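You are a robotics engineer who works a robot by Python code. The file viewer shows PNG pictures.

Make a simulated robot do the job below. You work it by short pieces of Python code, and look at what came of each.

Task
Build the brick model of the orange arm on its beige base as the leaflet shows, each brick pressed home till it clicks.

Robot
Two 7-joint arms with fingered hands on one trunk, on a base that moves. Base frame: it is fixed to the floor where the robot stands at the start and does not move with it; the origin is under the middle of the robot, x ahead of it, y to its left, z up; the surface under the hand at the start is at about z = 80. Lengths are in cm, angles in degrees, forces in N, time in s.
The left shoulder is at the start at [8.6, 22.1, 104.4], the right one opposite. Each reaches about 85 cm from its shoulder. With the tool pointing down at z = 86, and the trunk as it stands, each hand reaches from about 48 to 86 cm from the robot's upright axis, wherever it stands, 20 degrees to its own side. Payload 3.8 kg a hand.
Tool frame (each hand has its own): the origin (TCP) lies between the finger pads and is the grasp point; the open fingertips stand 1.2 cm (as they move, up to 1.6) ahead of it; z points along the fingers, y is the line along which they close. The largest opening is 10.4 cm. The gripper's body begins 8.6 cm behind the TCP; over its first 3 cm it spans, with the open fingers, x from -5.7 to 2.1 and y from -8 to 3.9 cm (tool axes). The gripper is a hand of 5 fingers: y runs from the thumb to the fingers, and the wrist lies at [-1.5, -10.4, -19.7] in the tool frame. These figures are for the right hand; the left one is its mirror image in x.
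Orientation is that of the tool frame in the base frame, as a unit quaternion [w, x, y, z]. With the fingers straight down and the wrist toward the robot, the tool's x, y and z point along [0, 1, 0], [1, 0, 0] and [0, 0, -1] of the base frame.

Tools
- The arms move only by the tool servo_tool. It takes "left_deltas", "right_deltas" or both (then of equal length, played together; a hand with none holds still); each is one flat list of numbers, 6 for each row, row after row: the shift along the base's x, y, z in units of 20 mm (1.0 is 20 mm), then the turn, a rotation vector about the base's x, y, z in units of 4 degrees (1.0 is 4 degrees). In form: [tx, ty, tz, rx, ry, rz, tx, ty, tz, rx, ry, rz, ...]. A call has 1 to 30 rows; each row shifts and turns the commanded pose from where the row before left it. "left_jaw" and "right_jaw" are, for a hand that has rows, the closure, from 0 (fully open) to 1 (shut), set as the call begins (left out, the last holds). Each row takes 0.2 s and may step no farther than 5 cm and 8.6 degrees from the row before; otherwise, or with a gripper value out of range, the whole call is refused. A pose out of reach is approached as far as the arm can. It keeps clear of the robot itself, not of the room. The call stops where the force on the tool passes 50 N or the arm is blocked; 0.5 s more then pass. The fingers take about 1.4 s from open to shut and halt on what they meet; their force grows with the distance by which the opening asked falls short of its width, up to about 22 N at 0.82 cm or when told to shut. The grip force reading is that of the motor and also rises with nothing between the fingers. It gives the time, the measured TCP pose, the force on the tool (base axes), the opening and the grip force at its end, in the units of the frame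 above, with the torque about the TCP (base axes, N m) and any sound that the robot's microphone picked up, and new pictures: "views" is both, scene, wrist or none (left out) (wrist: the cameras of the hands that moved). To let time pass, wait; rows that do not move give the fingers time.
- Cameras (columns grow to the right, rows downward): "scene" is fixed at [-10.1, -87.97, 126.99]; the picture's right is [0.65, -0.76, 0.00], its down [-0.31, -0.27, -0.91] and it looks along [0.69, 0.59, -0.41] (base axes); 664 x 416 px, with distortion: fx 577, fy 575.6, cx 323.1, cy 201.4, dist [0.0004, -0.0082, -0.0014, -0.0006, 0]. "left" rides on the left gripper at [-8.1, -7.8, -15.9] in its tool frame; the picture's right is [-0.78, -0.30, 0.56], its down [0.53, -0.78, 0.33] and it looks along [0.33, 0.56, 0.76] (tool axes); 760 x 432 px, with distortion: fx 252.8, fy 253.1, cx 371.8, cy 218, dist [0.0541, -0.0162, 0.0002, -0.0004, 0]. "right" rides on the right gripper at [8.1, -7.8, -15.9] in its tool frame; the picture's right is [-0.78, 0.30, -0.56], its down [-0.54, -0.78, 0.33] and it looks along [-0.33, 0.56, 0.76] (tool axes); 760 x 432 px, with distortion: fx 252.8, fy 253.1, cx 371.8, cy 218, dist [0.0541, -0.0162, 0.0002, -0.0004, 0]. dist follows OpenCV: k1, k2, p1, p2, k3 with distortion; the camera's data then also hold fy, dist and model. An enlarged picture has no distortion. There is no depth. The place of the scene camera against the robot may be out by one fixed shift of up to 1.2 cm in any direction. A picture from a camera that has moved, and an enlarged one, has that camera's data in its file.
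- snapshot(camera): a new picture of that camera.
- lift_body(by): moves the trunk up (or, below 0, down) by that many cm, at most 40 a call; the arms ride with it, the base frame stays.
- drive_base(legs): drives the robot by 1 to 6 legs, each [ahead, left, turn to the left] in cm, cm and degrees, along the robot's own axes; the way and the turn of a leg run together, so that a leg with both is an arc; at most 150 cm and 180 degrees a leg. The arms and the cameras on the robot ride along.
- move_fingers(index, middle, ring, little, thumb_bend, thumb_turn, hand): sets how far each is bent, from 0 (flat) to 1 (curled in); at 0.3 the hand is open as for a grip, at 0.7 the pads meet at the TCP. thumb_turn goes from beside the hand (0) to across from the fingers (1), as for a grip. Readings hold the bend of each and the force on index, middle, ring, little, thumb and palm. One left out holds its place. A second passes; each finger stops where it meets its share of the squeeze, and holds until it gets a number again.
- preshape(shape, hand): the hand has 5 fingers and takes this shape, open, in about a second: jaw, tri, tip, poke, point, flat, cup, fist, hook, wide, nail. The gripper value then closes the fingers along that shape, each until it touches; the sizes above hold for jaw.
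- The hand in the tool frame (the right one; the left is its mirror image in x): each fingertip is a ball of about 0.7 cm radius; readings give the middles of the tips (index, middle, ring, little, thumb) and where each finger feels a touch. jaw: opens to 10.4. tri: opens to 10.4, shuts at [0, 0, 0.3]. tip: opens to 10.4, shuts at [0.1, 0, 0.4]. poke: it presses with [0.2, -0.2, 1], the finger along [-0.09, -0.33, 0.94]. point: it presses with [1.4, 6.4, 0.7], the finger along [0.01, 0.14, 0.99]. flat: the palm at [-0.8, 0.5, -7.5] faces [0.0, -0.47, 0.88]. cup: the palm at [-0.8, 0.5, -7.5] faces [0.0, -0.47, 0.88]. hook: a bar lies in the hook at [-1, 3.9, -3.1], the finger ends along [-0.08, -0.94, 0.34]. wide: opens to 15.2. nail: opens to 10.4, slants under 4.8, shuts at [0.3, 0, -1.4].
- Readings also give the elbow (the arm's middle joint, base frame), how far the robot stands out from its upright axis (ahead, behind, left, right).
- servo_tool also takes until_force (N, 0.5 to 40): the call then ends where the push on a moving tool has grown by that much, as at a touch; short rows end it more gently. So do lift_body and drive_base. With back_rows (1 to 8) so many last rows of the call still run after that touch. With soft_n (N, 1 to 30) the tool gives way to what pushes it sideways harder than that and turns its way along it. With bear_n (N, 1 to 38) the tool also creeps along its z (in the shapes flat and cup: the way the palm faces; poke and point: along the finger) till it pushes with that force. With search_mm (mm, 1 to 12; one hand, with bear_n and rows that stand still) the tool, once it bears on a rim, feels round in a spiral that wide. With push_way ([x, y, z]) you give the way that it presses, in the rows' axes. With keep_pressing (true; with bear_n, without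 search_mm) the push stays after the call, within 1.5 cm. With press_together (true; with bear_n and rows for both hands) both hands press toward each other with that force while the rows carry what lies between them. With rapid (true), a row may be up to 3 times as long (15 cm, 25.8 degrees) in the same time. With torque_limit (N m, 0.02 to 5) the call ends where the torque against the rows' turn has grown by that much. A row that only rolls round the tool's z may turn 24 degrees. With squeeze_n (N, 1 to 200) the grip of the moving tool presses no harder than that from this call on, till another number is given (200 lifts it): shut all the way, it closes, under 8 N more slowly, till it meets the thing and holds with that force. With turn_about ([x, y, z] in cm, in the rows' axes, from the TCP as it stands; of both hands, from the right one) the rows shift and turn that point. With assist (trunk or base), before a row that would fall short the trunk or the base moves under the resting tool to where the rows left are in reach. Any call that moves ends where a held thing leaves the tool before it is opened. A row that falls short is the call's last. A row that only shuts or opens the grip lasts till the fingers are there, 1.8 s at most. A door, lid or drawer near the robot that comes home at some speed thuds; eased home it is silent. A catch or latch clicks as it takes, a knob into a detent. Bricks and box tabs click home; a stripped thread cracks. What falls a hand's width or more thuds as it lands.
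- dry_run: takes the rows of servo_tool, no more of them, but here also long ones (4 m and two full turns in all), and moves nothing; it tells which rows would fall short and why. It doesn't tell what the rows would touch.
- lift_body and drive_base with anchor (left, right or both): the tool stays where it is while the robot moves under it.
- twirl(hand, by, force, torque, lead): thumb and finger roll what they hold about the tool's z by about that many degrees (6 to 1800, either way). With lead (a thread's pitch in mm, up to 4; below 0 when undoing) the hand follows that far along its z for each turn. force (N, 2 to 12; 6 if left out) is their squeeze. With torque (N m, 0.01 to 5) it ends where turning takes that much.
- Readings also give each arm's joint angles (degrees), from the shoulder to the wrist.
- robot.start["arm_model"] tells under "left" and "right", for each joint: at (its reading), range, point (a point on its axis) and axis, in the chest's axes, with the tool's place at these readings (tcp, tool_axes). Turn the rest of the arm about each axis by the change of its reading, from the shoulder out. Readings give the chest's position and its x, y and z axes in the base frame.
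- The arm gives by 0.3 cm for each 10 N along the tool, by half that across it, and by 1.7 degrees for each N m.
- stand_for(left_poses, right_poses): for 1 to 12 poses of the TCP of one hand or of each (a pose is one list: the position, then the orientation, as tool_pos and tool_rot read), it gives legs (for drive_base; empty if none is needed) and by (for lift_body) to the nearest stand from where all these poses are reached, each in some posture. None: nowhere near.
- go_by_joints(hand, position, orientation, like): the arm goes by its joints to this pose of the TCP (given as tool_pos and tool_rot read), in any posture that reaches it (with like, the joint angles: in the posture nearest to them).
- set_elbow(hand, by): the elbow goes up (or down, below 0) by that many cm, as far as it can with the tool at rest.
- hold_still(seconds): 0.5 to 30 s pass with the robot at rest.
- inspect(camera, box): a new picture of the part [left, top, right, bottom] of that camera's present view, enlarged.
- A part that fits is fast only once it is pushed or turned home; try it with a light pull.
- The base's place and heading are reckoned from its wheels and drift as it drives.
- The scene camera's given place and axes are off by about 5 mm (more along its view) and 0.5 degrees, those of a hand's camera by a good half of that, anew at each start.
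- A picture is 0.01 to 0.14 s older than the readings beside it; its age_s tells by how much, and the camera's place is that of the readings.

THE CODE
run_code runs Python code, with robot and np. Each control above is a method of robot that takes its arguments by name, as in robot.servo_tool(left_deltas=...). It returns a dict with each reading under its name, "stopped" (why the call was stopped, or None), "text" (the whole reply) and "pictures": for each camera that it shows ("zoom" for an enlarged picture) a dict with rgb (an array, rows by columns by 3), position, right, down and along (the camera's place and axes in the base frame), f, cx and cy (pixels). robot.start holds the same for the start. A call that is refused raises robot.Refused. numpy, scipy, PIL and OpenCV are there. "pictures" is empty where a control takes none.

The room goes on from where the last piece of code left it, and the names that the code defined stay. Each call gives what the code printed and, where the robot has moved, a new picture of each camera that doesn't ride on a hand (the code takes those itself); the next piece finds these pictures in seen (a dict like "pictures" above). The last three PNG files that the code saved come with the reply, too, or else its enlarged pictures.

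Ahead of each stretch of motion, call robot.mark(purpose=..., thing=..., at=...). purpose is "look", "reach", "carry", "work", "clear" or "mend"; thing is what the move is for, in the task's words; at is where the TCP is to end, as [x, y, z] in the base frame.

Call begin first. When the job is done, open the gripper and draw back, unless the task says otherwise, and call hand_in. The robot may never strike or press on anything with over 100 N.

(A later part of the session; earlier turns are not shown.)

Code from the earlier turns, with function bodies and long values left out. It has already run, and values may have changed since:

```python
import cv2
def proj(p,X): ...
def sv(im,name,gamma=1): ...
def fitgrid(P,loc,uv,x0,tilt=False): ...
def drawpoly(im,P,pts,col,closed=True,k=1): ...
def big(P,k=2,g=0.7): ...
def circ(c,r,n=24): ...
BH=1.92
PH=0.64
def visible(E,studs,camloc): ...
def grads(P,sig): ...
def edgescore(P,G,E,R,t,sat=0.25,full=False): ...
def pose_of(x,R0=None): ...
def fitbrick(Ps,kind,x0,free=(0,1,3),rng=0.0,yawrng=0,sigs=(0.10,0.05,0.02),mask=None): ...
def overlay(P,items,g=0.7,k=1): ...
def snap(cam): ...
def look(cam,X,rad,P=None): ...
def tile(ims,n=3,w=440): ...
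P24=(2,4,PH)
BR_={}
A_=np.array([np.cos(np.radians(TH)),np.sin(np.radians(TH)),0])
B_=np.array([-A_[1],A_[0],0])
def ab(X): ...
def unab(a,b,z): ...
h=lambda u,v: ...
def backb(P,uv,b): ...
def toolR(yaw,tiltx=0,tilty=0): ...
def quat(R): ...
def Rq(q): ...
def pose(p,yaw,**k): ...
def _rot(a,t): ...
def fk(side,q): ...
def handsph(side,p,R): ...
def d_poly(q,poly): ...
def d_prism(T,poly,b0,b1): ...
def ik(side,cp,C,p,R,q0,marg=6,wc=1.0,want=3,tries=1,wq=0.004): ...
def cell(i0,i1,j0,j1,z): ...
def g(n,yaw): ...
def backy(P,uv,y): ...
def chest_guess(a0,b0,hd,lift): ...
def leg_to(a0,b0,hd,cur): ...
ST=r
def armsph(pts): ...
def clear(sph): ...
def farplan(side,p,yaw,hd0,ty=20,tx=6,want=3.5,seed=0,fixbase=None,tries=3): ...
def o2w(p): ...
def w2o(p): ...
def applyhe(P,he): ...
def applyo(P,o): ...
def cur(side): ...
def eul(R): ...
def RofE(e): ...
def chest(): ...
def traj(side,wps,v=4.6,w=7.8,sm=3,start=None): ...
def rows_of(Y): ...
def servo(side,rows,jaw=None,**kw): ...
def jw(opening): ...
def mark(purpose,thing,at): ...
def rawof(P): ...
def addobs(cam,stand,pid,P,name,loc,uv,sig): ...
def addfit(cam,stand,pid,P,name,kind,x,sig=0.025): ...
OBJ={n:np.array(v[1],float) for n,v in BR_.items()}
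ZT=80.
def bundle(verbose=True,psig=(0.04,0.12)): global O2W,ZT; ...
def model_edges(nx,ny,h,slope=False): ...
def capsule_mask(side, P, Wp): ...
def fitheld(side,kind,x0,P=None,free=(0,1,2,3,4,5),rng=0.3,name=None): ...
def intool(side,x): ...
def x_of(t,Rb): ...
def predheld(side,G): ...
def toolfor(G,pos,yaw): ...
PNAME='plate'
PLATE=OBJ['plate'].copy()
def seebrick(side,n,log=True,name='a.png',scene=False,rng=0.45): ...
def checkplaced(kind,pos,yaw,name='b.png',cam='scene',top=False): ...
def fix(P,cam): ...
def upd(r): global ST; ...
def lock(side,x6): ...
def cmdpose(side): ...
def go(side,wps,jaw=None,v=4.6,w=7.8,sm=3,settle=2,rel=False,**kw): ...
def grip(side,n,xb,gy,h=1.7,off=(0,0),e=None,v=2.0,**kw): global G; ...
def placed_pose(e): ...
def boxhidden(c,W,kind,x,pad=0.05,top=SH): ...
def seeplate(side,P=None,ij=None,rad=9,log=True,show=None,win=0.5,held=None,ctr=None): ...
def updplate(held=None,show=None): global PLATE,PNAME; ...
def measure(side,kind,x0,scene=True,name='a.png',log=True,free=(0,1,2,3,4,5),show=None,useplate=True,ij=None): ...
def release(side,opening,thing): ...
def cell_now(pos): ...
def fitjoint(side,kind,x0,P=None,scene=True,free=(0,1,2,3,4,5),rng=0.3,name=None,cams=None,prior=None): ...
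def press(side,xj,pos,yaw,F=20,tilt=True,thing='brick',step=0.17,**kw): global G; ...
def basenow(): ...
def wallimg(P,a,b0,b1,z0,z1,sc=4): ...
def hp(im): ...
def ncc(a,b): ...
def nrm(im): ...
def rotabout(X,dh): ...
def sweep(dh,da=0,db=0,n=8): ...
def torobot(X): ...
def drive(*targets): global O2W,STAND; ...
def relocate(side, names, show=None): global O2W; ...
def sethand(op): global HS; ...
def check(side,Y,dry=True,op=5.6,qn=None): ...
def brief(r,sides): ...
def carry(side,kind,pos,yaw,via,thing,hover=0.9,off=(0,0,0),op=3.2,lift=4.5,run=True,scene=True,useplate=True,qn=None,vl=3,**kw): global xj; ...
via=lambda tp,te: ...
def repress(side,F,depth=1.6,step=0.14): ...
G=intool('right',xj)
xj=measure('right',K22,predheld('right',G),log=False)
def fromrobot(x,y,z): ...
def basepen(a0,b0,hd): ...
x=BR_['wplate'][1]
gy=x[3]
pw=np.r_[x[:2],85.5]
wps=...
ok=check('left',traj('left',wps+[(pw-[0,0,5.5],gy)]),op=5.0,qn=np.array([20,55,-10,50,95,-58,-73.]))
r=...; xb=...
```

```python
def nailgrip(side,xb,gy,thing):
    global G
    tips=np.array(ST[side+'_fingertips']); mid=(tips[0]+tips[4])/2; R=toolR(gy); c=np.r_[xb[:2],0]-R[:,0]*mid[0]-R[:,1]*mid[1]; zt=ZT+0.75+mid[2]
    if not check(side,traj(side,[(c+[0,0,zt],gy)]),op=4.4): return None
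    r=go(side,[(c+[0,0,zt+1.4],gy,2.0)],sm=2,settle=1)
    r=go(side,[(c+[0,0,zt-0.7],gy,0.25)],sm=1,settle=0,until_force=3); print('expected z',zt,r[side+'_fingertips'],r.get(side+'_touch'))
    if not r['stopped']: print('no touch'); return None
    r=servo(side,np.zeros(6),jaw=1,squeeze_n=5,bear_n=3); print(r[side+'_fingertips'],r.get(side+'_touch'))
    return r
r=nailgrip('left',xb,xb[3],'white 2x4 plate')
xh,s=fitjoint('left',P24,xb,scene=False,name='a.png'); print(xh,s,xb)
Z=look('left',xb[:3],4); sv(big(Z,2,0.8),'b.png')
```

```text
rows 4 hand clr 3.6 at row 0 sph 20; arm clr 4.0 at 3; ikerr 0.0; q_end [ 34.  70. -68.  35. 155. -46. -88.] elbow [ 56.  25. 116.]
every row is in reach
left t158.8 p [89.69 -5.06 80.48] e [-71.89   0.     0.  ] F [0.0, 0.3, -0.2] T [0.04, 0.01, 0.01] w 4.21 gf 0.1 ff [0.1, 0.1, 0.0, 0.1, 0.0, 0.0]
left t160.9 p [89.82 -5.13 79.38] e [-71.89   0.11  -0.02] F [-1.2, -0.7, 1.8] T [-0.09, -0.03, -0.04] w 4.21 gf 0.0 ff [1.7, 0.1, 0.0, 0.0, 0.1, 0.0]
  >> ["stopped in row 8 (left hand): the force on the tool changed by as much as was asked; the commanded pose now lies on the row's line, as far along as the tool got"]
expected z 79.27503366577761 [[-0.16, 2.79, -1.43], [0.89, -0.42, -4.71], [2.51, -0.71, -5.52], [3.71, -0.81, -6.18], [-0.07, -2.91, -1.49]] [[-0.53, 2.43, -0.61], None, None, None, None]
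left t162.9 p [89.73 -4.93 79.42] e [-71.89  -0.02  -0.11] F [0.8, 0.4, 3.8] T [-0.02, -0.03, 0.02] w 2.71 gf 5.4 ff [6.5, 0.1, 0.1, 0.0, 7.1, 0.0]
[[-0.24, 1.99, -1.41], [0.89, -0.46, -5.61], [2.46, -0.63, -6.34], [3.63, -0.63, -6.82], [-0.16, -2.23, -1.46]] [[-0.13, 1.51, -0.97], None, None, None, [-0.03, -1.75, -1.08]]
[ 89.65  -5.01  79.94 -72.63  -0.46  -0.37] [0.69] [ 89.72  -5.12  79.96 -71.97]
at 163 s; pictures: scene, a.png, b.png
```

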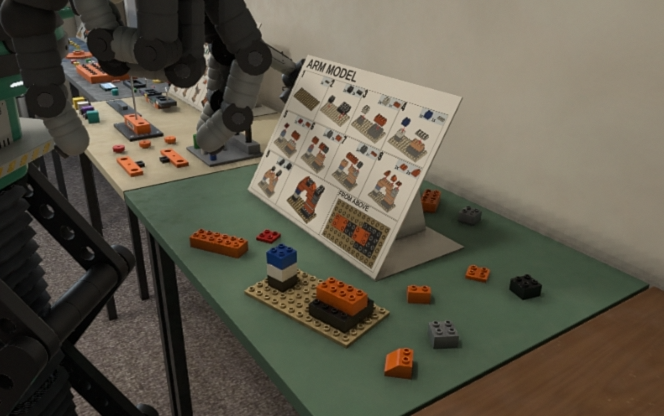

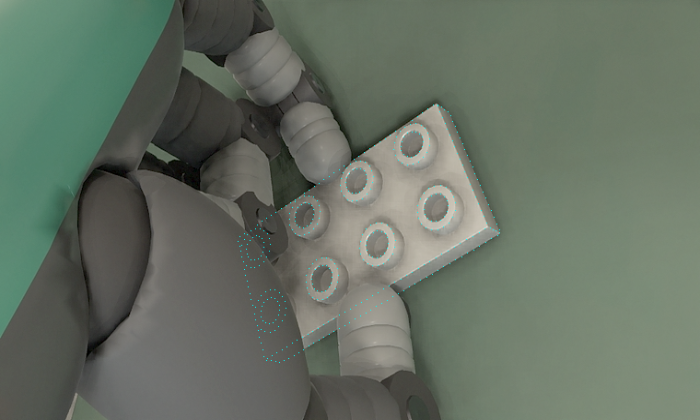

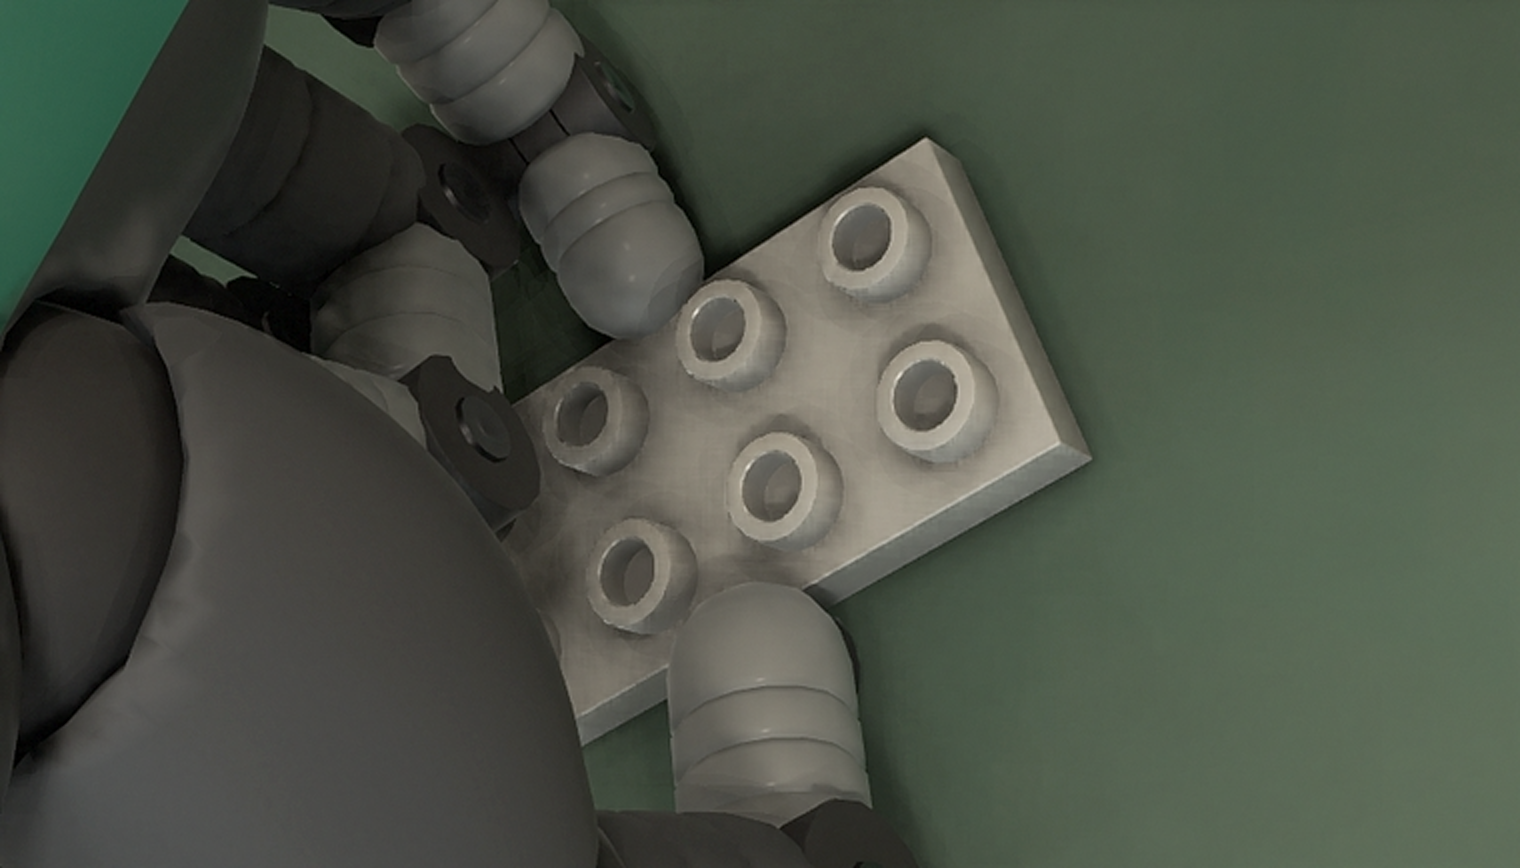

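```python
G=intool('left',xh); print(G[0])
mark('carry','white 2x4 plate',cell(7,10,2,3,PH+2*BH-0.55))
p,R=cur('left')
r=go('left',[(p+[0,0,3.2],eul(R),0.8)],sm=1,settle=0); print(r['left_fingertips'],r.get('left_touch'))
xh2,s=fitjoint('left',P24,predheld('left',G),scene=False,name='a.png'); print(predheld('left',G),xh2,s)
```

```text
[-0.1   0.05 -0.52]
cmd-meas [ 0.07 -0.16 -0.21]
left t164.3 p [89.7  -4.94 82.66] e [-71.91  -0.02  -0.11] F [-0.3, 0.1, 0.2] T [0.0, -0.03, 0.0] w 2.62 gf 5.1 ff [5.4, 0.0, 0.0, 0.1, 5.4, 0.0]
[[-0.32, 2.0, -1.33], [0.91, -0.25, -5.67], [2.5, -0.49, -6.39], [3.73, -0.66, -6.88], [-0.16, -2.23, -1.46]] [[-0.11, 1.49, -0.97], None, None, None, [0.01, -1.72, -0.9]]
[ 89.62  -5.02  83.18 -72.65  -0.46  -0.37] [ 89.64  -5.03  83.09 -72.66   0.92  -4.32] [0.68]
at 164 s; pictures: scene, a.png
```

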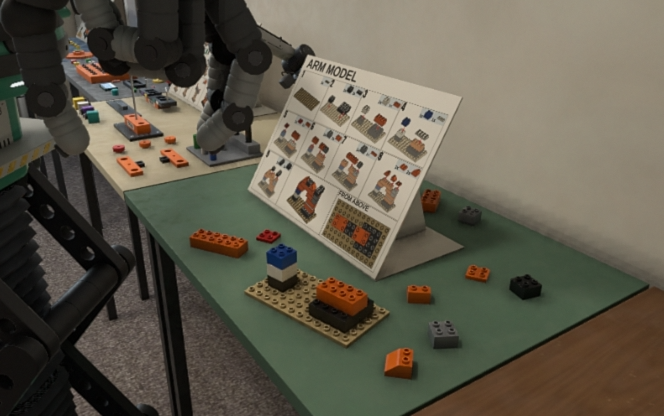

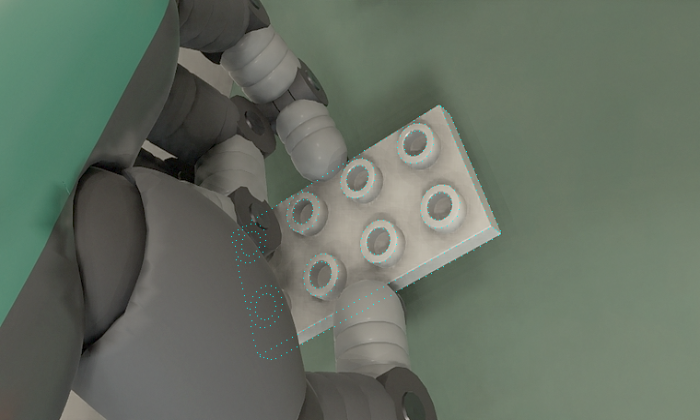

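```python
G=intool('left',np.r_[xh2[:4],0,0]); p,R=cur('left'); e=eul(R)
via=lambda tp,te:[(unab(82,22,88),e),(unab(67,22.5,93),e),(unab(57,2,92.5),[-50,0,0]),(unab(52,-24,91.5),te+[-8,0,0])]
r=carry('left',P24,cell(7,10,2,3,PH+2*BH),PLATE[3],via,'white 2x4 plate',lift=0,hover=1.0,op=3.2,v=4.0,w=7)
```

```text
hover [ 41.33 -45.72  85.43] [ 0.86 -0.02 -0.11]
rows 23 hand clr 1.2 at row 8 sph 6; arm clr 4.6 at 2; ikerr 3.6; q_end [  51.   11.  -75.   82.   18. -110.  120.] elbow [ 50.  -3. 107.]
left hand would fall short: row 11, 12, 13, 14, 15, 16, 17, 18 (row 11: joint 4 at its end (1 is at the shoulder); short by 1.9 cm and 2.0 degrees; another posture of the arm reaches the last pose; with assist the robot looks for a place from which the rows are in reach)
NOT RUN
at 164 s; pictures: scene
```

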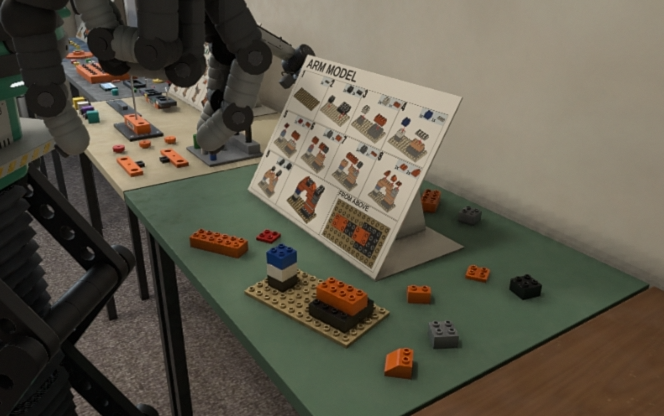

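```python
via=lambda tp,te:[(unab(80,22.5,87),e),(unab(62,23,87),e+[-8,0,0]),(unab(58.5,14,86.5),[-82,0,0]),(unab(58,-8,87),[-60,0,0]),(unab(55,-20,90.5),[-25,0,0]),(tp+[0.5,3,4.2],te+[-3,0,0])]
r=carry('left',P24,cell(7,10,2,3,PH+2*BH),PLATE[3],via,'white 2x4 plate',lift=0,hover=1.0,op=3.2,v=4.0,w=7,run=False)
```

```text
hover [ 41.33 -45.72  85.43] [ 0.86 -0.02 -0.11]
rows 25 hand clr -0.4 at row 4 sph 18; arm clr 2.3 at 2; ikerr 0.2; q_end [  23.   -9.  -37.   82.  -33. -106.   88.] elbow [ 37.  -2. 100.]
every row is in reach
NOT RUN
at 164 s; pictures: scene
```

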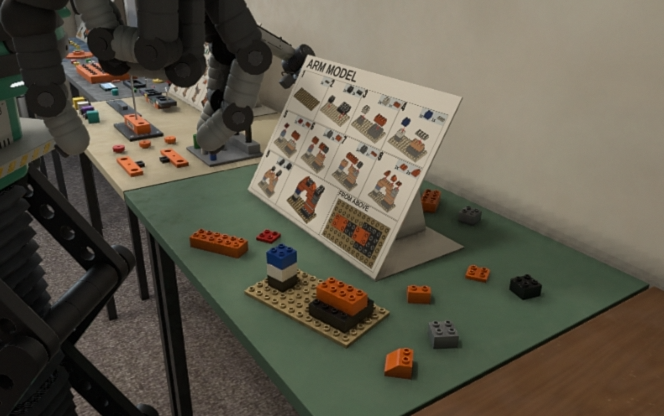

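```python
via=lambda tp,te:[(unab(85,20,89),e),(unab(78,22,92),e),(unab(67,22.5,91.5),e),(unab(60,21,88),e+[-8,0,0]),(unab(58.5,12,86.5),[-82,0,0]),(unab(58,-8,87),[-60,0,0]),(unab(55,-20,90.5),[-25,0,0]),(tp+[0.5,3,4.2],te+[-3,0,0])]
r=carry('left',P24,cell(7,10,2,3,PH+2*BH),PLATE[3],via,'white 2x4 plate',lift=0,hover=1.0,op=3.2,v=4.0,w=7,qn=np.array([60,50,-90,70,120,-50,-40.]))
```

```text
hover [ 41.33 -45.72  85.43] [ 0.86 -0.02 -0.11]
rows 26 hand clr 2.7 at row 10 sph 9; arm clr 5.5 at 0; ikerr 22.3; q_end [-64. 145.  14. 115. 162.  26.  32.] elbow [ 60.   6. 133.]
every row is in reach
left t172.5 p [ 41.31 -45.6   85.45] e [ 0.41  0.16 -0.32] F [-0.1, 1.0, -0.4] T [0.03, 0.0, -0.04] w 2.56 gf 4.8 ff [4.7, 0.0, 0.1, 0.0, 4.6, 0.1]
left t173.0 p [ 41.28 -45.6   85.48] e [ 0.41  0.08 -0.24] F [-0.6, 0.0, 0.6] T [0.02, 0.01, 0.02] w 2.6 gf 4.8 ff [5.5, 0.0, 0.0, 0.1, 5.4, 0.0]
[27.7, -3.1, -43.9, 82.2, -22.6, -108.5, 93.6] cmd-meas [ 0.1  -0.13 -0.07]
plate scene 30 / 30 0.3 [ 41.31 -41.08  80.02   0.05   0.01  -0.04]
plate moved [-0.07 -0.07  0.   -0.06]
plate scene 30 / 30 0.29 [ 41.31 -41.08  80.02   0.05   0.01  -0.05]
plate left 11 / 12 0.39 [ 41.56 -40.95  79.96  -0.1   -0.01  -0.12]
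held [ 41.17 -45.9   85.71   0.95  16.11  -1.59] [0.67 0.71]
pred [ 41.34 -45.68  85.91  -0.34   0.1   -0.13] target [ 41.39 -45.81  84.44] 0.04790086110799879
at 173 s; pictures: scene, a.png
```

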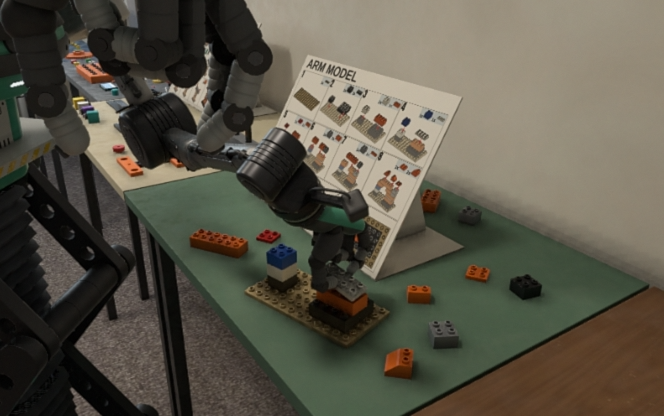

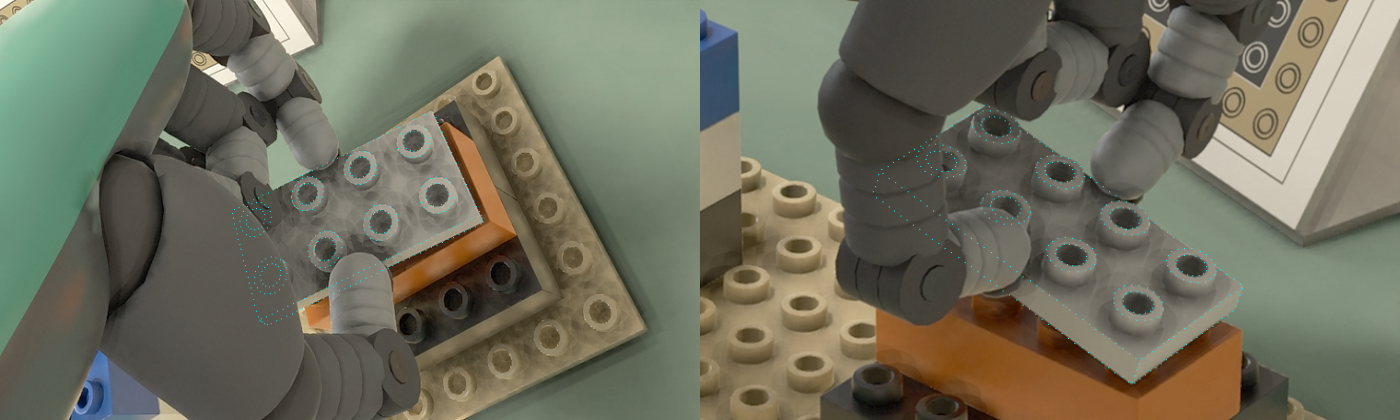

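```python
Z=look('scene',xj[:3]+[-0.5,0,0.5],3.0); sv(big(Z,2,0.6),'b.png'); print(ST['left_fingertips'],ST['left_touch'])
G=intool('left',xj); tp,te=toolfor(G,cell(7,10,2,3,PH+2*BH),PLATE[3]); print(G[0],tp,te,cur('left')[0])
print(check('left',traj('left',[(tp+[0,0,1],te),(tp,te)],w=3),op=3.2,qn=np.array(ST['left_joint angles'])))
```

```text
[[-0.18, 1.86, -1.43], [0.91, -0.25, -5.67], [2.5, -0.49, -6.39], [3.73, -0.66, -6.88], [-0.28, -2.23, -1.37]] [[0.21, 1.51, -0.78], None, None, None, [0.04, -1.68, -0.72]]
[-0.3  -0.11 -0.23] [ 41.42 -45.66  84.14] [ -0.67 -16.02   1.45] [ 41.28 -45.6   85.48]
rows 8 hand clr 7.9 at row 8 sph 6; arm clr 21.3 at 6; ikerr 0.0; q_end [ 18.   4. -44.  94. -24. -95. 103.] elbow [39.  4. 99.]
every row is in reach
True
at 173 s; pictures: scene, b.png
```

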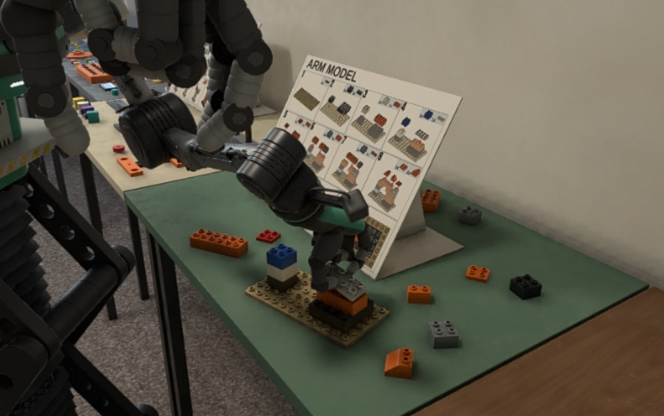

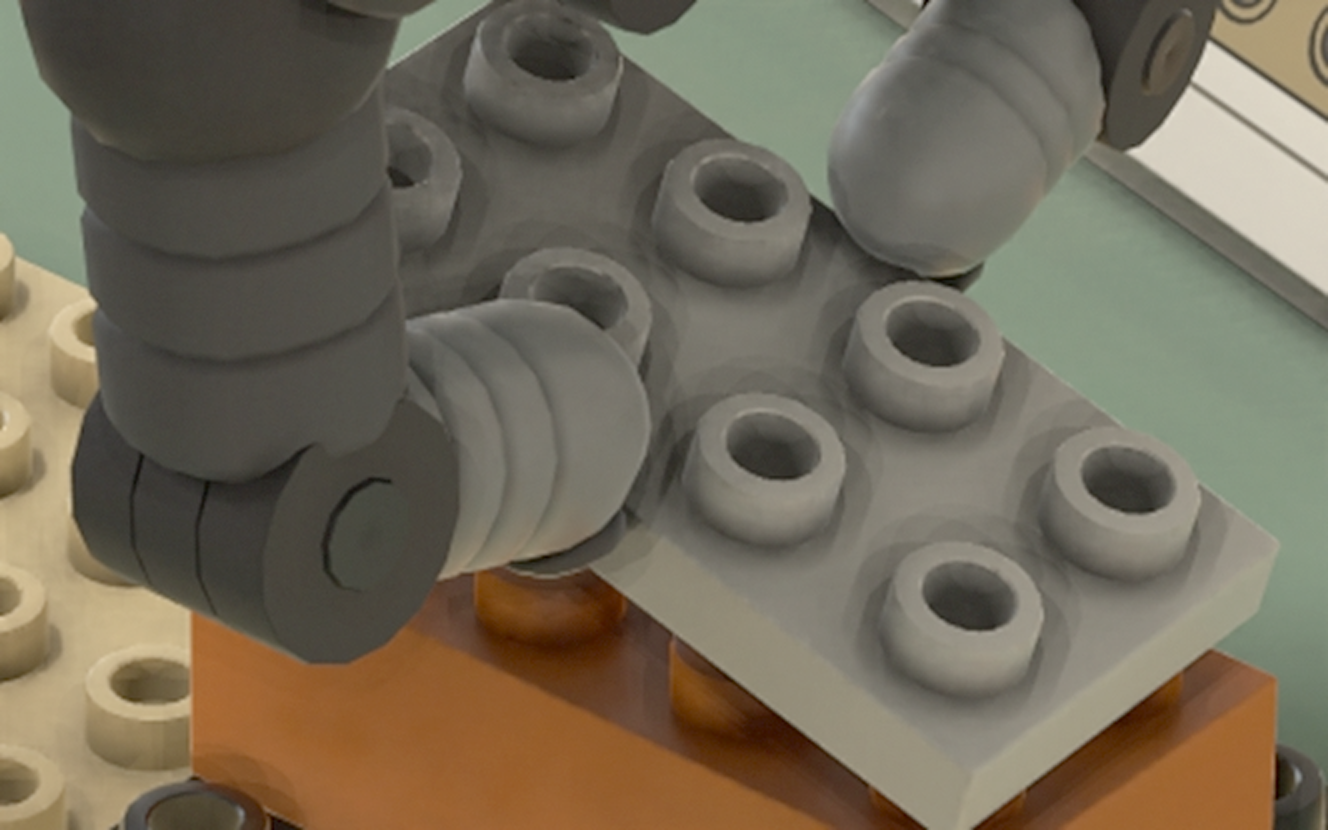

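```python
r=go('left',[(tp+[0,0,1.15],te)],w=4.5,sm=2,settle=1)
xj=measure('left',P24,predheld('left',G),log=False); print(predheld('left',G),cell(7,10,2,3,PH+2*BH),PLATE[3],cmdpose('left')[0]-cur('left')[0])
```

```text
left t174.3 p [ 41.53 -45.64  85.25] e [ -0.32 -16.18   1.68] F [0.7, -0.3, -0.6] T [-0.03, -0.01, 0.05] w 2.6 gf 5.7 ff [5.4, 0.0, 0.1, 0.1, 5.5, 0.0]
plate scene 30 / 30 0.23 [ 41.34 -41.05  79.99   0.07   0.    -0.02]
plate moved [0.03 0.03 0.   0.02]
plate scene 30 / 30 0.23 [ 41.34 -41.05  79.99   0.07  -0.    -0.02]
plate left 12 / 15 0.27 [ 41.51 -40.9   79.95   0.02  -0.35   0.1 ]
held [ 41.27 -45.82  85.56   0.9    1.58  -1.59] [0.7  0.78]
[ 41.43 -45.86  85.55   0.4   -0.16   0.23] [ 41.35 -45.85  84.44] 0.06857878743073281 [-0.08 -0.01  0.04]
at 174 s; pictures: scene, a.png
```

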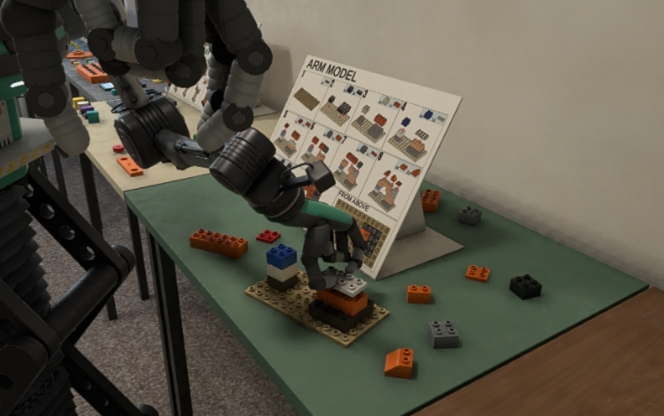

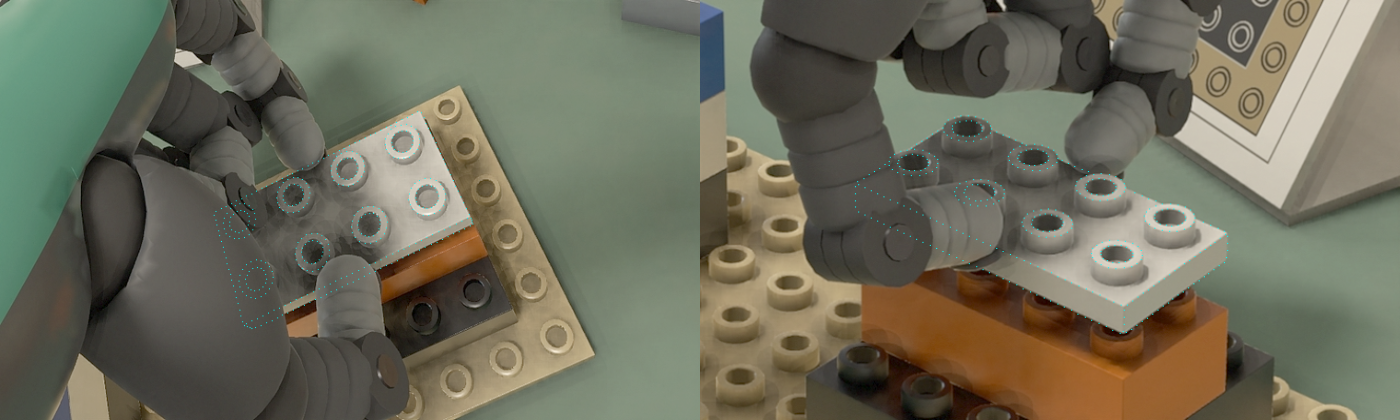

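```python
r=press('left',xj,cell(7,10,2,3,PH+2*BH),PLATE[3],F=8,tilt=False,thing='white 2x4 plate'); print(r['left_fingertips'],r['left_touch'])
xj=measure('left',P24,np.r_[cell(7,10,2,3,PH+2*BH+0.3),PLATE[3]],log=False); print(predheld('left',G),cell(7,10,2,3,PH+2*BH),PLATE[3])
Z=look('scene',xj[:3]+[-0.5,0,0.5],3.5); sv(big(Z,2,0.6),'b.png')
```

```text
corr [ 0.08 -0.03 -1.12] [-0.83 -0.   -0.  ] cmd-meas [-0.08 -0.01  0.04]
left t176.5 p [ 41.54 -45.7   84.35] e [ -1.03 -16.28   1.5 ] F [0.4, -0.9, 2.2] T [-0.02, -0.01, 0.03] w 2.6 gf 4.9 ff [6.2, 0.0, 0.0, 0.0, 6.6, 0.1]
  >> ["stopped in row 9 (left hand): the force on the tool changed by as much as was asked; the commanded pose now lies on the row's line, as far along as the tool got"]
pred [ 41.28 -45.88  84.66   0.19  -0.1   -0.18] target [ 41.35 -45.85  84.44] no click
[[-0.28, 1.96, -1.37], [0.91, -0.25, -5.67], [2.5, -0.49, -6.39], [3.73, -0.66, -6.88], [-0.28, -2.23, -1.37]] [[0.05, 1.54, -0.95], None, None, None, [0.01, -1.73, -0.84]]
plate scene 30 / 31 0.29 [ 41.37 -41.13  79.99   0.02  -0.    -0.02]
plate moved [ 0.03 -0.08  0.   -0.05]
plate scene 29 / 30 0.27 [ 41.37 -41.13  79.99   0.    -0.01  -0.02]
plate left 9 / 16 0.14 [ 41.58 -40.84  80.     0.1   -0.12  -0.14]
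held [ 41.36 -45.95  84.77  -0.32  -0.27  -0.52] [0.67 0.79]
[ 41.28 -45.88  84.66   0.19  -0.1   -0.18] [ 41.38 -45.93  84.44] 0.018832225983412432
at 177 s; pictures: scene, a.png, b.png
```

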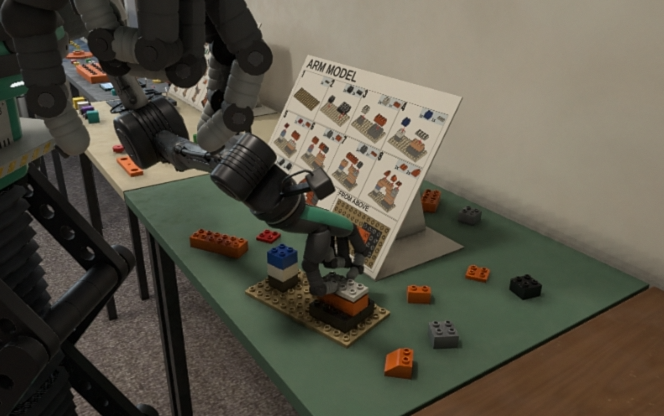

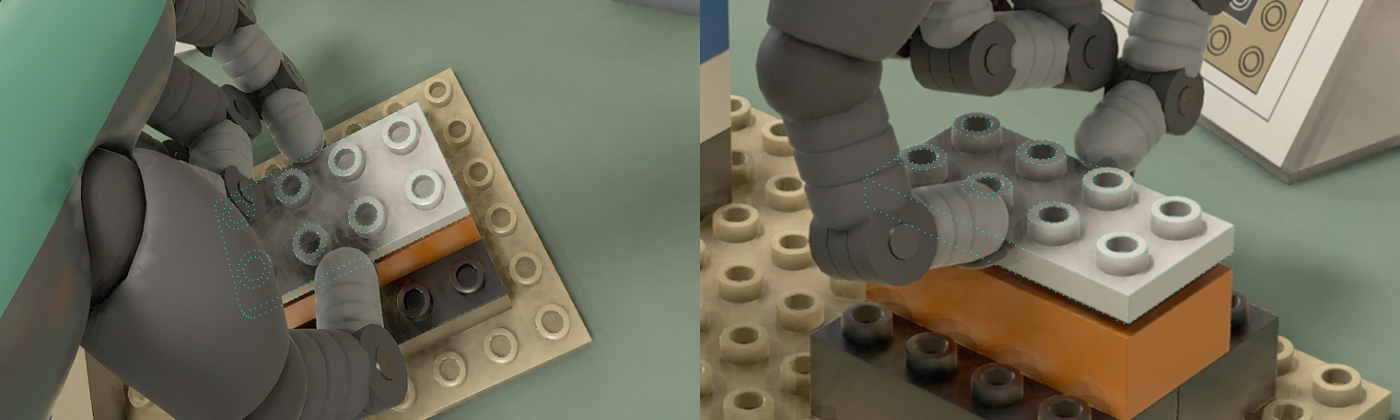

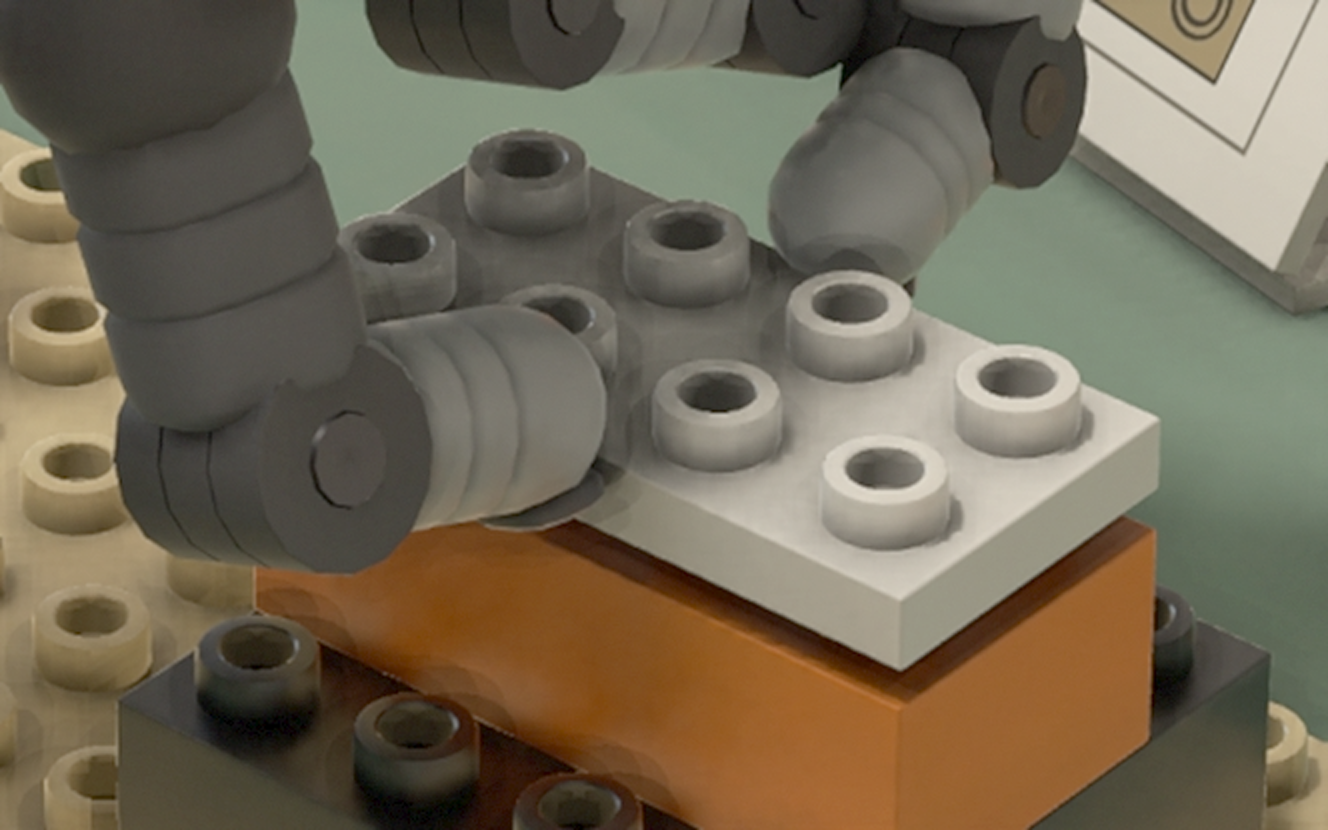

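```python
G=intool('left',xj)
r=servo('left',np.vstack([np.zeros(6),np.tile([0,0,-0.07,0,0,0],(13,1))]),jaw=1,squeeze_n=18,until_force=32); print(r['left_fingertips'],r['left_touch'],predheld('left',G))
xj=measure('left',P24,np.r_[cell(7,10,2,3,PH+2*BH+0.1),PLATE[3]],log=False); print(cell(7,10,2,3,PH+2*BH),PLATE[3])
Z=look('scene',xj[:3]+[-0.5,0,0.5],3.5); sv(big(Z,2,0.6),'b.png')
```

```text
left t179.5 p [ 41.54 -45.77  83.61] e [ -1.04 -16.93   1.5 ] F [-1.8, 1.2, 20.5] T [0.04, 0.11, 0.02] w 2.69 gf 17.8 ff [24.5, 0.0, 0.0, 0.0, 31.9, 0.1]
[[-0.37, 1.89, -1.56], [0.77, -0.33, -5.88], [2.44, -0.42, -6.45], [3.68, -0.61, -6.98], [-0.31, -2.17, -1.62]] [[-0.44, 1.48, -1.46], None, None, None, [-0.3, -1.62, -1.22]] [ 41.36 -46.02  84.03  -0.31  -0.91  -0.52]
plate scene 28 / 31 0.27 [ 41.47 -41.12  80.    -0.18  -0.01  -0.01]
plate moved [ 0.1   0.01  0.   -0.2 ]
plate scene 27 / 31 0.23 [ 41.46 -41.12  80.    -0.19  -0.02  -0.01]
plate left 10 / 17 0.13 [ 41.71 -41.03  79.94  -0.08  -0.04  -0.22]
held [ 41.45 -45.93  84.72  -0.27  -0.34  -0.91] [0.68 0.77]
[ 41.46 -45.92  84.44] -0.18309865228992492
at 180 s; pictures: scene, a.png, b.png
```

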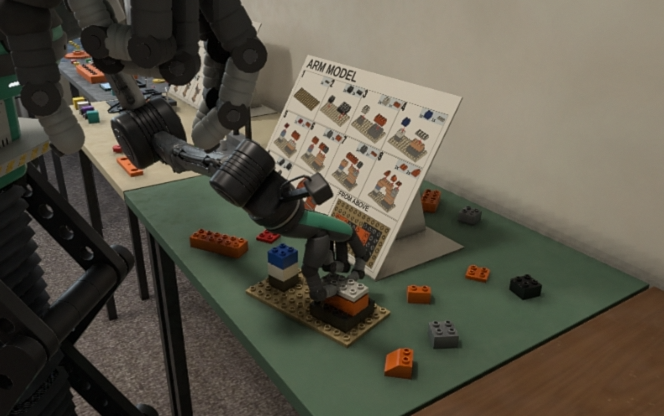

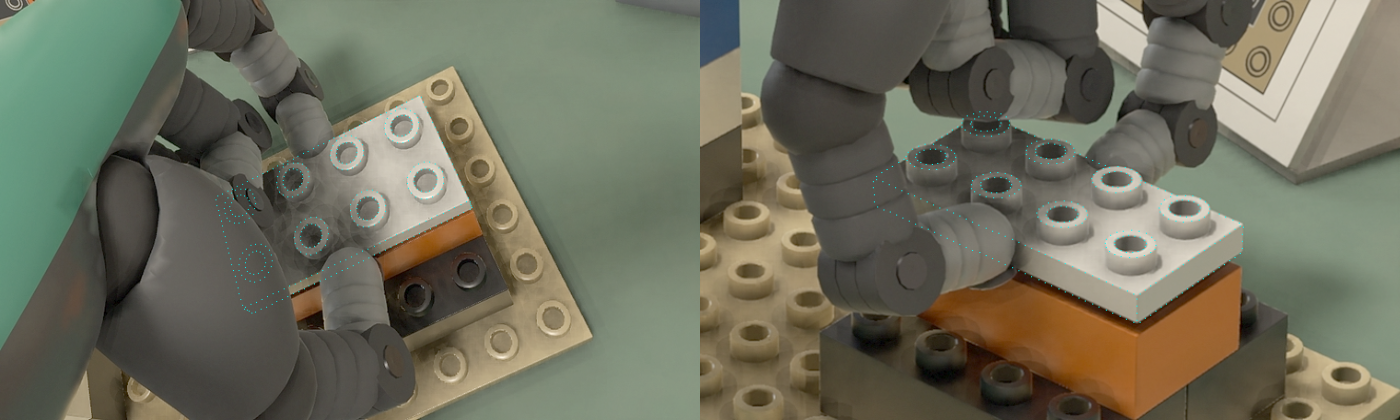

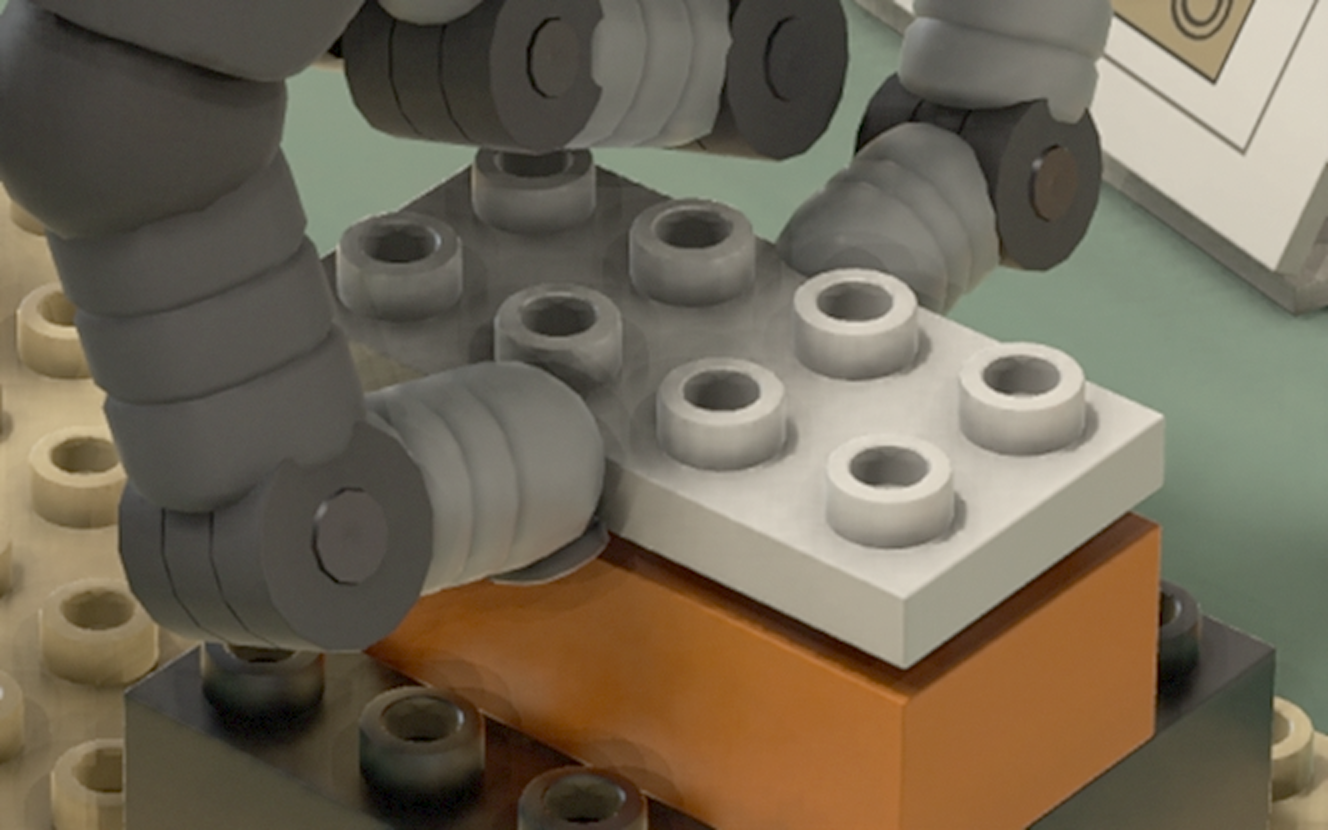

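```python
r=release('left',4.6,'white 2x4 plate')
tgt=cell(7,10,2,3,PH+2*BH); top=tgt+[0,0,PH+0.3]
e=np.array([0,-8,-8.]); 
p,R=cur('left')
r=go('left',[(p+[0,0,2.2],eul(R),1.5),(top+[0,0,3.2],e,2)],sm=2,settle=0)
mark('work','white 2x4 plate',top+[0,0,0.7])
r=upd(robot.preshape(shape='poke',hand='left')); brief(r,['left']); print(r['left_fingertips'])
updplate(); xj,s=fitjoint('left',P24,np.r_[cell(7,10,2,3,PH+2*BH+0.3),PLATE[3]],cams=['scene'],free=(0,1,2,3),name='a.png'); print(xj,s,cell(7,10,2,3,PH+2*BH))
Z=look('scene',top+[0,0,2],6); im=big(Z,2,0.6); p,R=cur('left'); X=R@np.array(ST['left_fingertips'][0])+p; u=proj(Z,X)[0]*2; cv2.circle(im,(int(u[0]),int(u[1])),int(2*0.7*Z['f']/((X-Z['position'])@Z['along'])),(0,255,255),1); sv(im,'b.png')
```

```text
cmd-meas [-0.    0.04 -1.09]
left t180.2 p [ 41.54 -45.71  83.73] e [ -1.12 -16.19   1.57] F [-0.3, 1.8, 5.7] T [-0.02, 0.05, 0.09] w 2.55 gf 18.4 ff [18.8, 0.0, 0.1, 0.1, 21.4, 0.1]
left t182.6 p [ 41.56 -45.7   83.95] e [ -1.12 -16.19   1.57] F [0.8, -0.1, 2.1] T [0.04, 0.01, 0.03] w 4.62 gf 0.0 ff [0.1, 2.4, 0.1, 0.1, 0.0, 0.0]
cmd-meas [-0.04  0.11 -0.32]
left t184.1 p [ 41.49 -45.93  88.66] e [-0.24 -7.96 -8.14] F [-0.3, -0.1, 0.2] T [0.01, 0.01, -0.01] w 4.62 gf 0.0 ff [0.1, 0.0, 0.1, 0.0, 0.1, 0.1]
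left t185.7 p [ 41.48 -46.17  88.47] e [-0.25 -7.79 -8.14] F [-0.2, 0.1, 0.1] T [0.01, -0.01, -0.01] w 0.0 gf 0.1 ff [0.0, 0.0, 0.1, 0.0, 0.1, 0.0]
[[-0.25, 0.41, 0.44], [0.9, -0.4, -4.17], [2.42, -0.62, -4.91], [3.68, -0.8, -5.47], [-1.0, 0.01, -3.77]]
plate scene 30 / 31 0.23 [ 41.5  -41.13  80.    -0.29   0.02  -0.03]
plate moved [ 0.03 -0.02  0.   -0.1 ]
plate scene 31 / 31 0.24 [ 41.49 -41.14  80.    -0.3    0.01  -0.04]
[ 41.65 -45.78  84.61   0.25   0.     0.  ] [0.69] [ 41.47 -45.93  84.44]
at 186 s; pictures: scene, a.png, b.png
```

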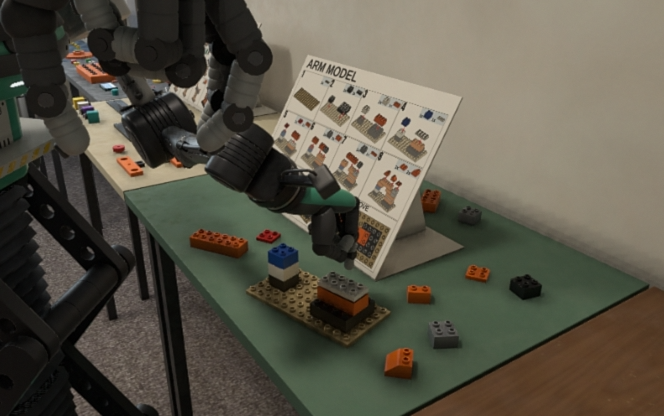

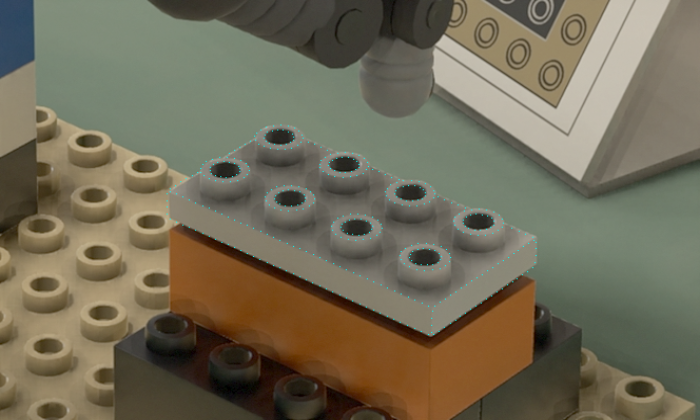

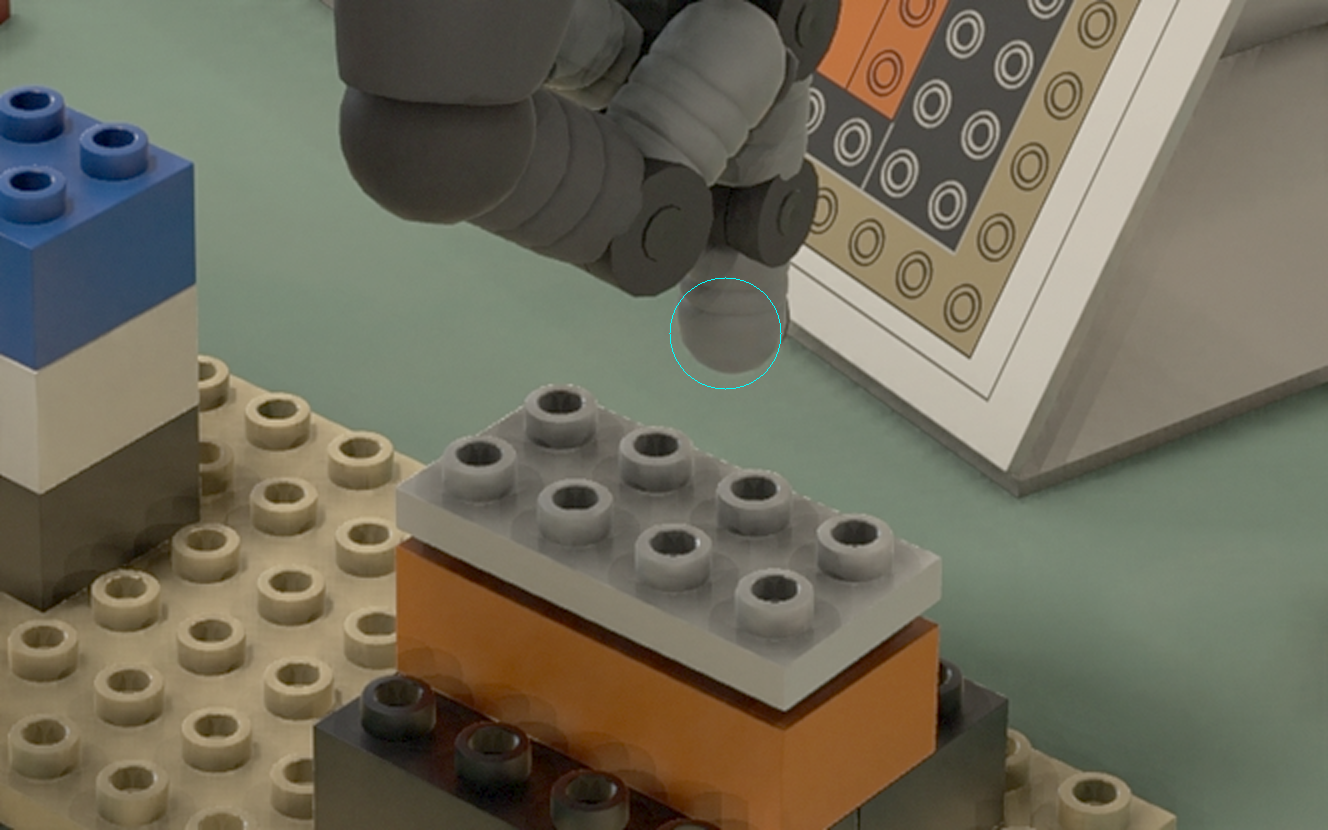

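```python
def poke(side,pos,F,off=(0,0,0),hstart=0.5):
    p,R=cur(side); tip=np.array(ST[side+'_fingertips'][0]); tp=np.array(pos)+off+[0,0,0.62]-R@tip; over=F*0.03+1.0
    s=cmdpose(side); r1=rows_of(traj(side,[(tp+[0,0,hstart+0.3],eul(R),0.5)],sm=1,start=s)); n=int(np.ceil((hstart+0.3+over)/0.17))
    r=servo(side,np.vstack([r1,np.tile([0,0,-(hstart+0.3+over)/n/2,0,0,0],(n,1))]),until_force=F); p,R=cur(side)
    print('tip',R@np.array(r[side+'_fingertips'][0])+p,r[side+'_fingertips'][0],'CLICK' if 'click' in r['text'] else 'no click'); return r
r=poke('left',cell(7,10,2,3,PH+2*BH+PH+0.3),34,off=(0.22,0.08,0))
updplate(); Z=look('scene',cell(7,10,2,3,PH+2*BH+1),4.5); sv(overlay(Z,[(P24,np.r_[cell(7,10,2,3,PH+2*BH),PLATE[3]])],k=2,g=0.6),'b.png')
```

```text
left t190.7 p [ 41.26 -45.77  86.09] e [ 0.17 -8.55 -8.68] F [0.2, -0.7, 3.3] T [-0.06, -0.02, -0.04] w 0.0 gf 0.0 ff [3.0, 0.0, 0.0, 0.0, 0.0, 0.0]
  >> ['heard: click', "stopped in row 21 (left hand): the force on the tool changed by as much as was asked; the commanded pose now lies on the row's line, as far along as the tool go"]
tip [ 41.55 -46.06  85.74] [-0.23, 0.23, 0.43] CLICK
plate scene 31 / 31 0.24 [ 41.6  -41.39  79.99   0.07   0.01  -0.04]
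plate moved [ 0.1  -0.25  0.    0.35]
plate scene 28 / 31 0.16 [ 41.61 -41.38  79.98   0.1    0.01   0.  ]
at 191 s; pictures: scene, b.png
```

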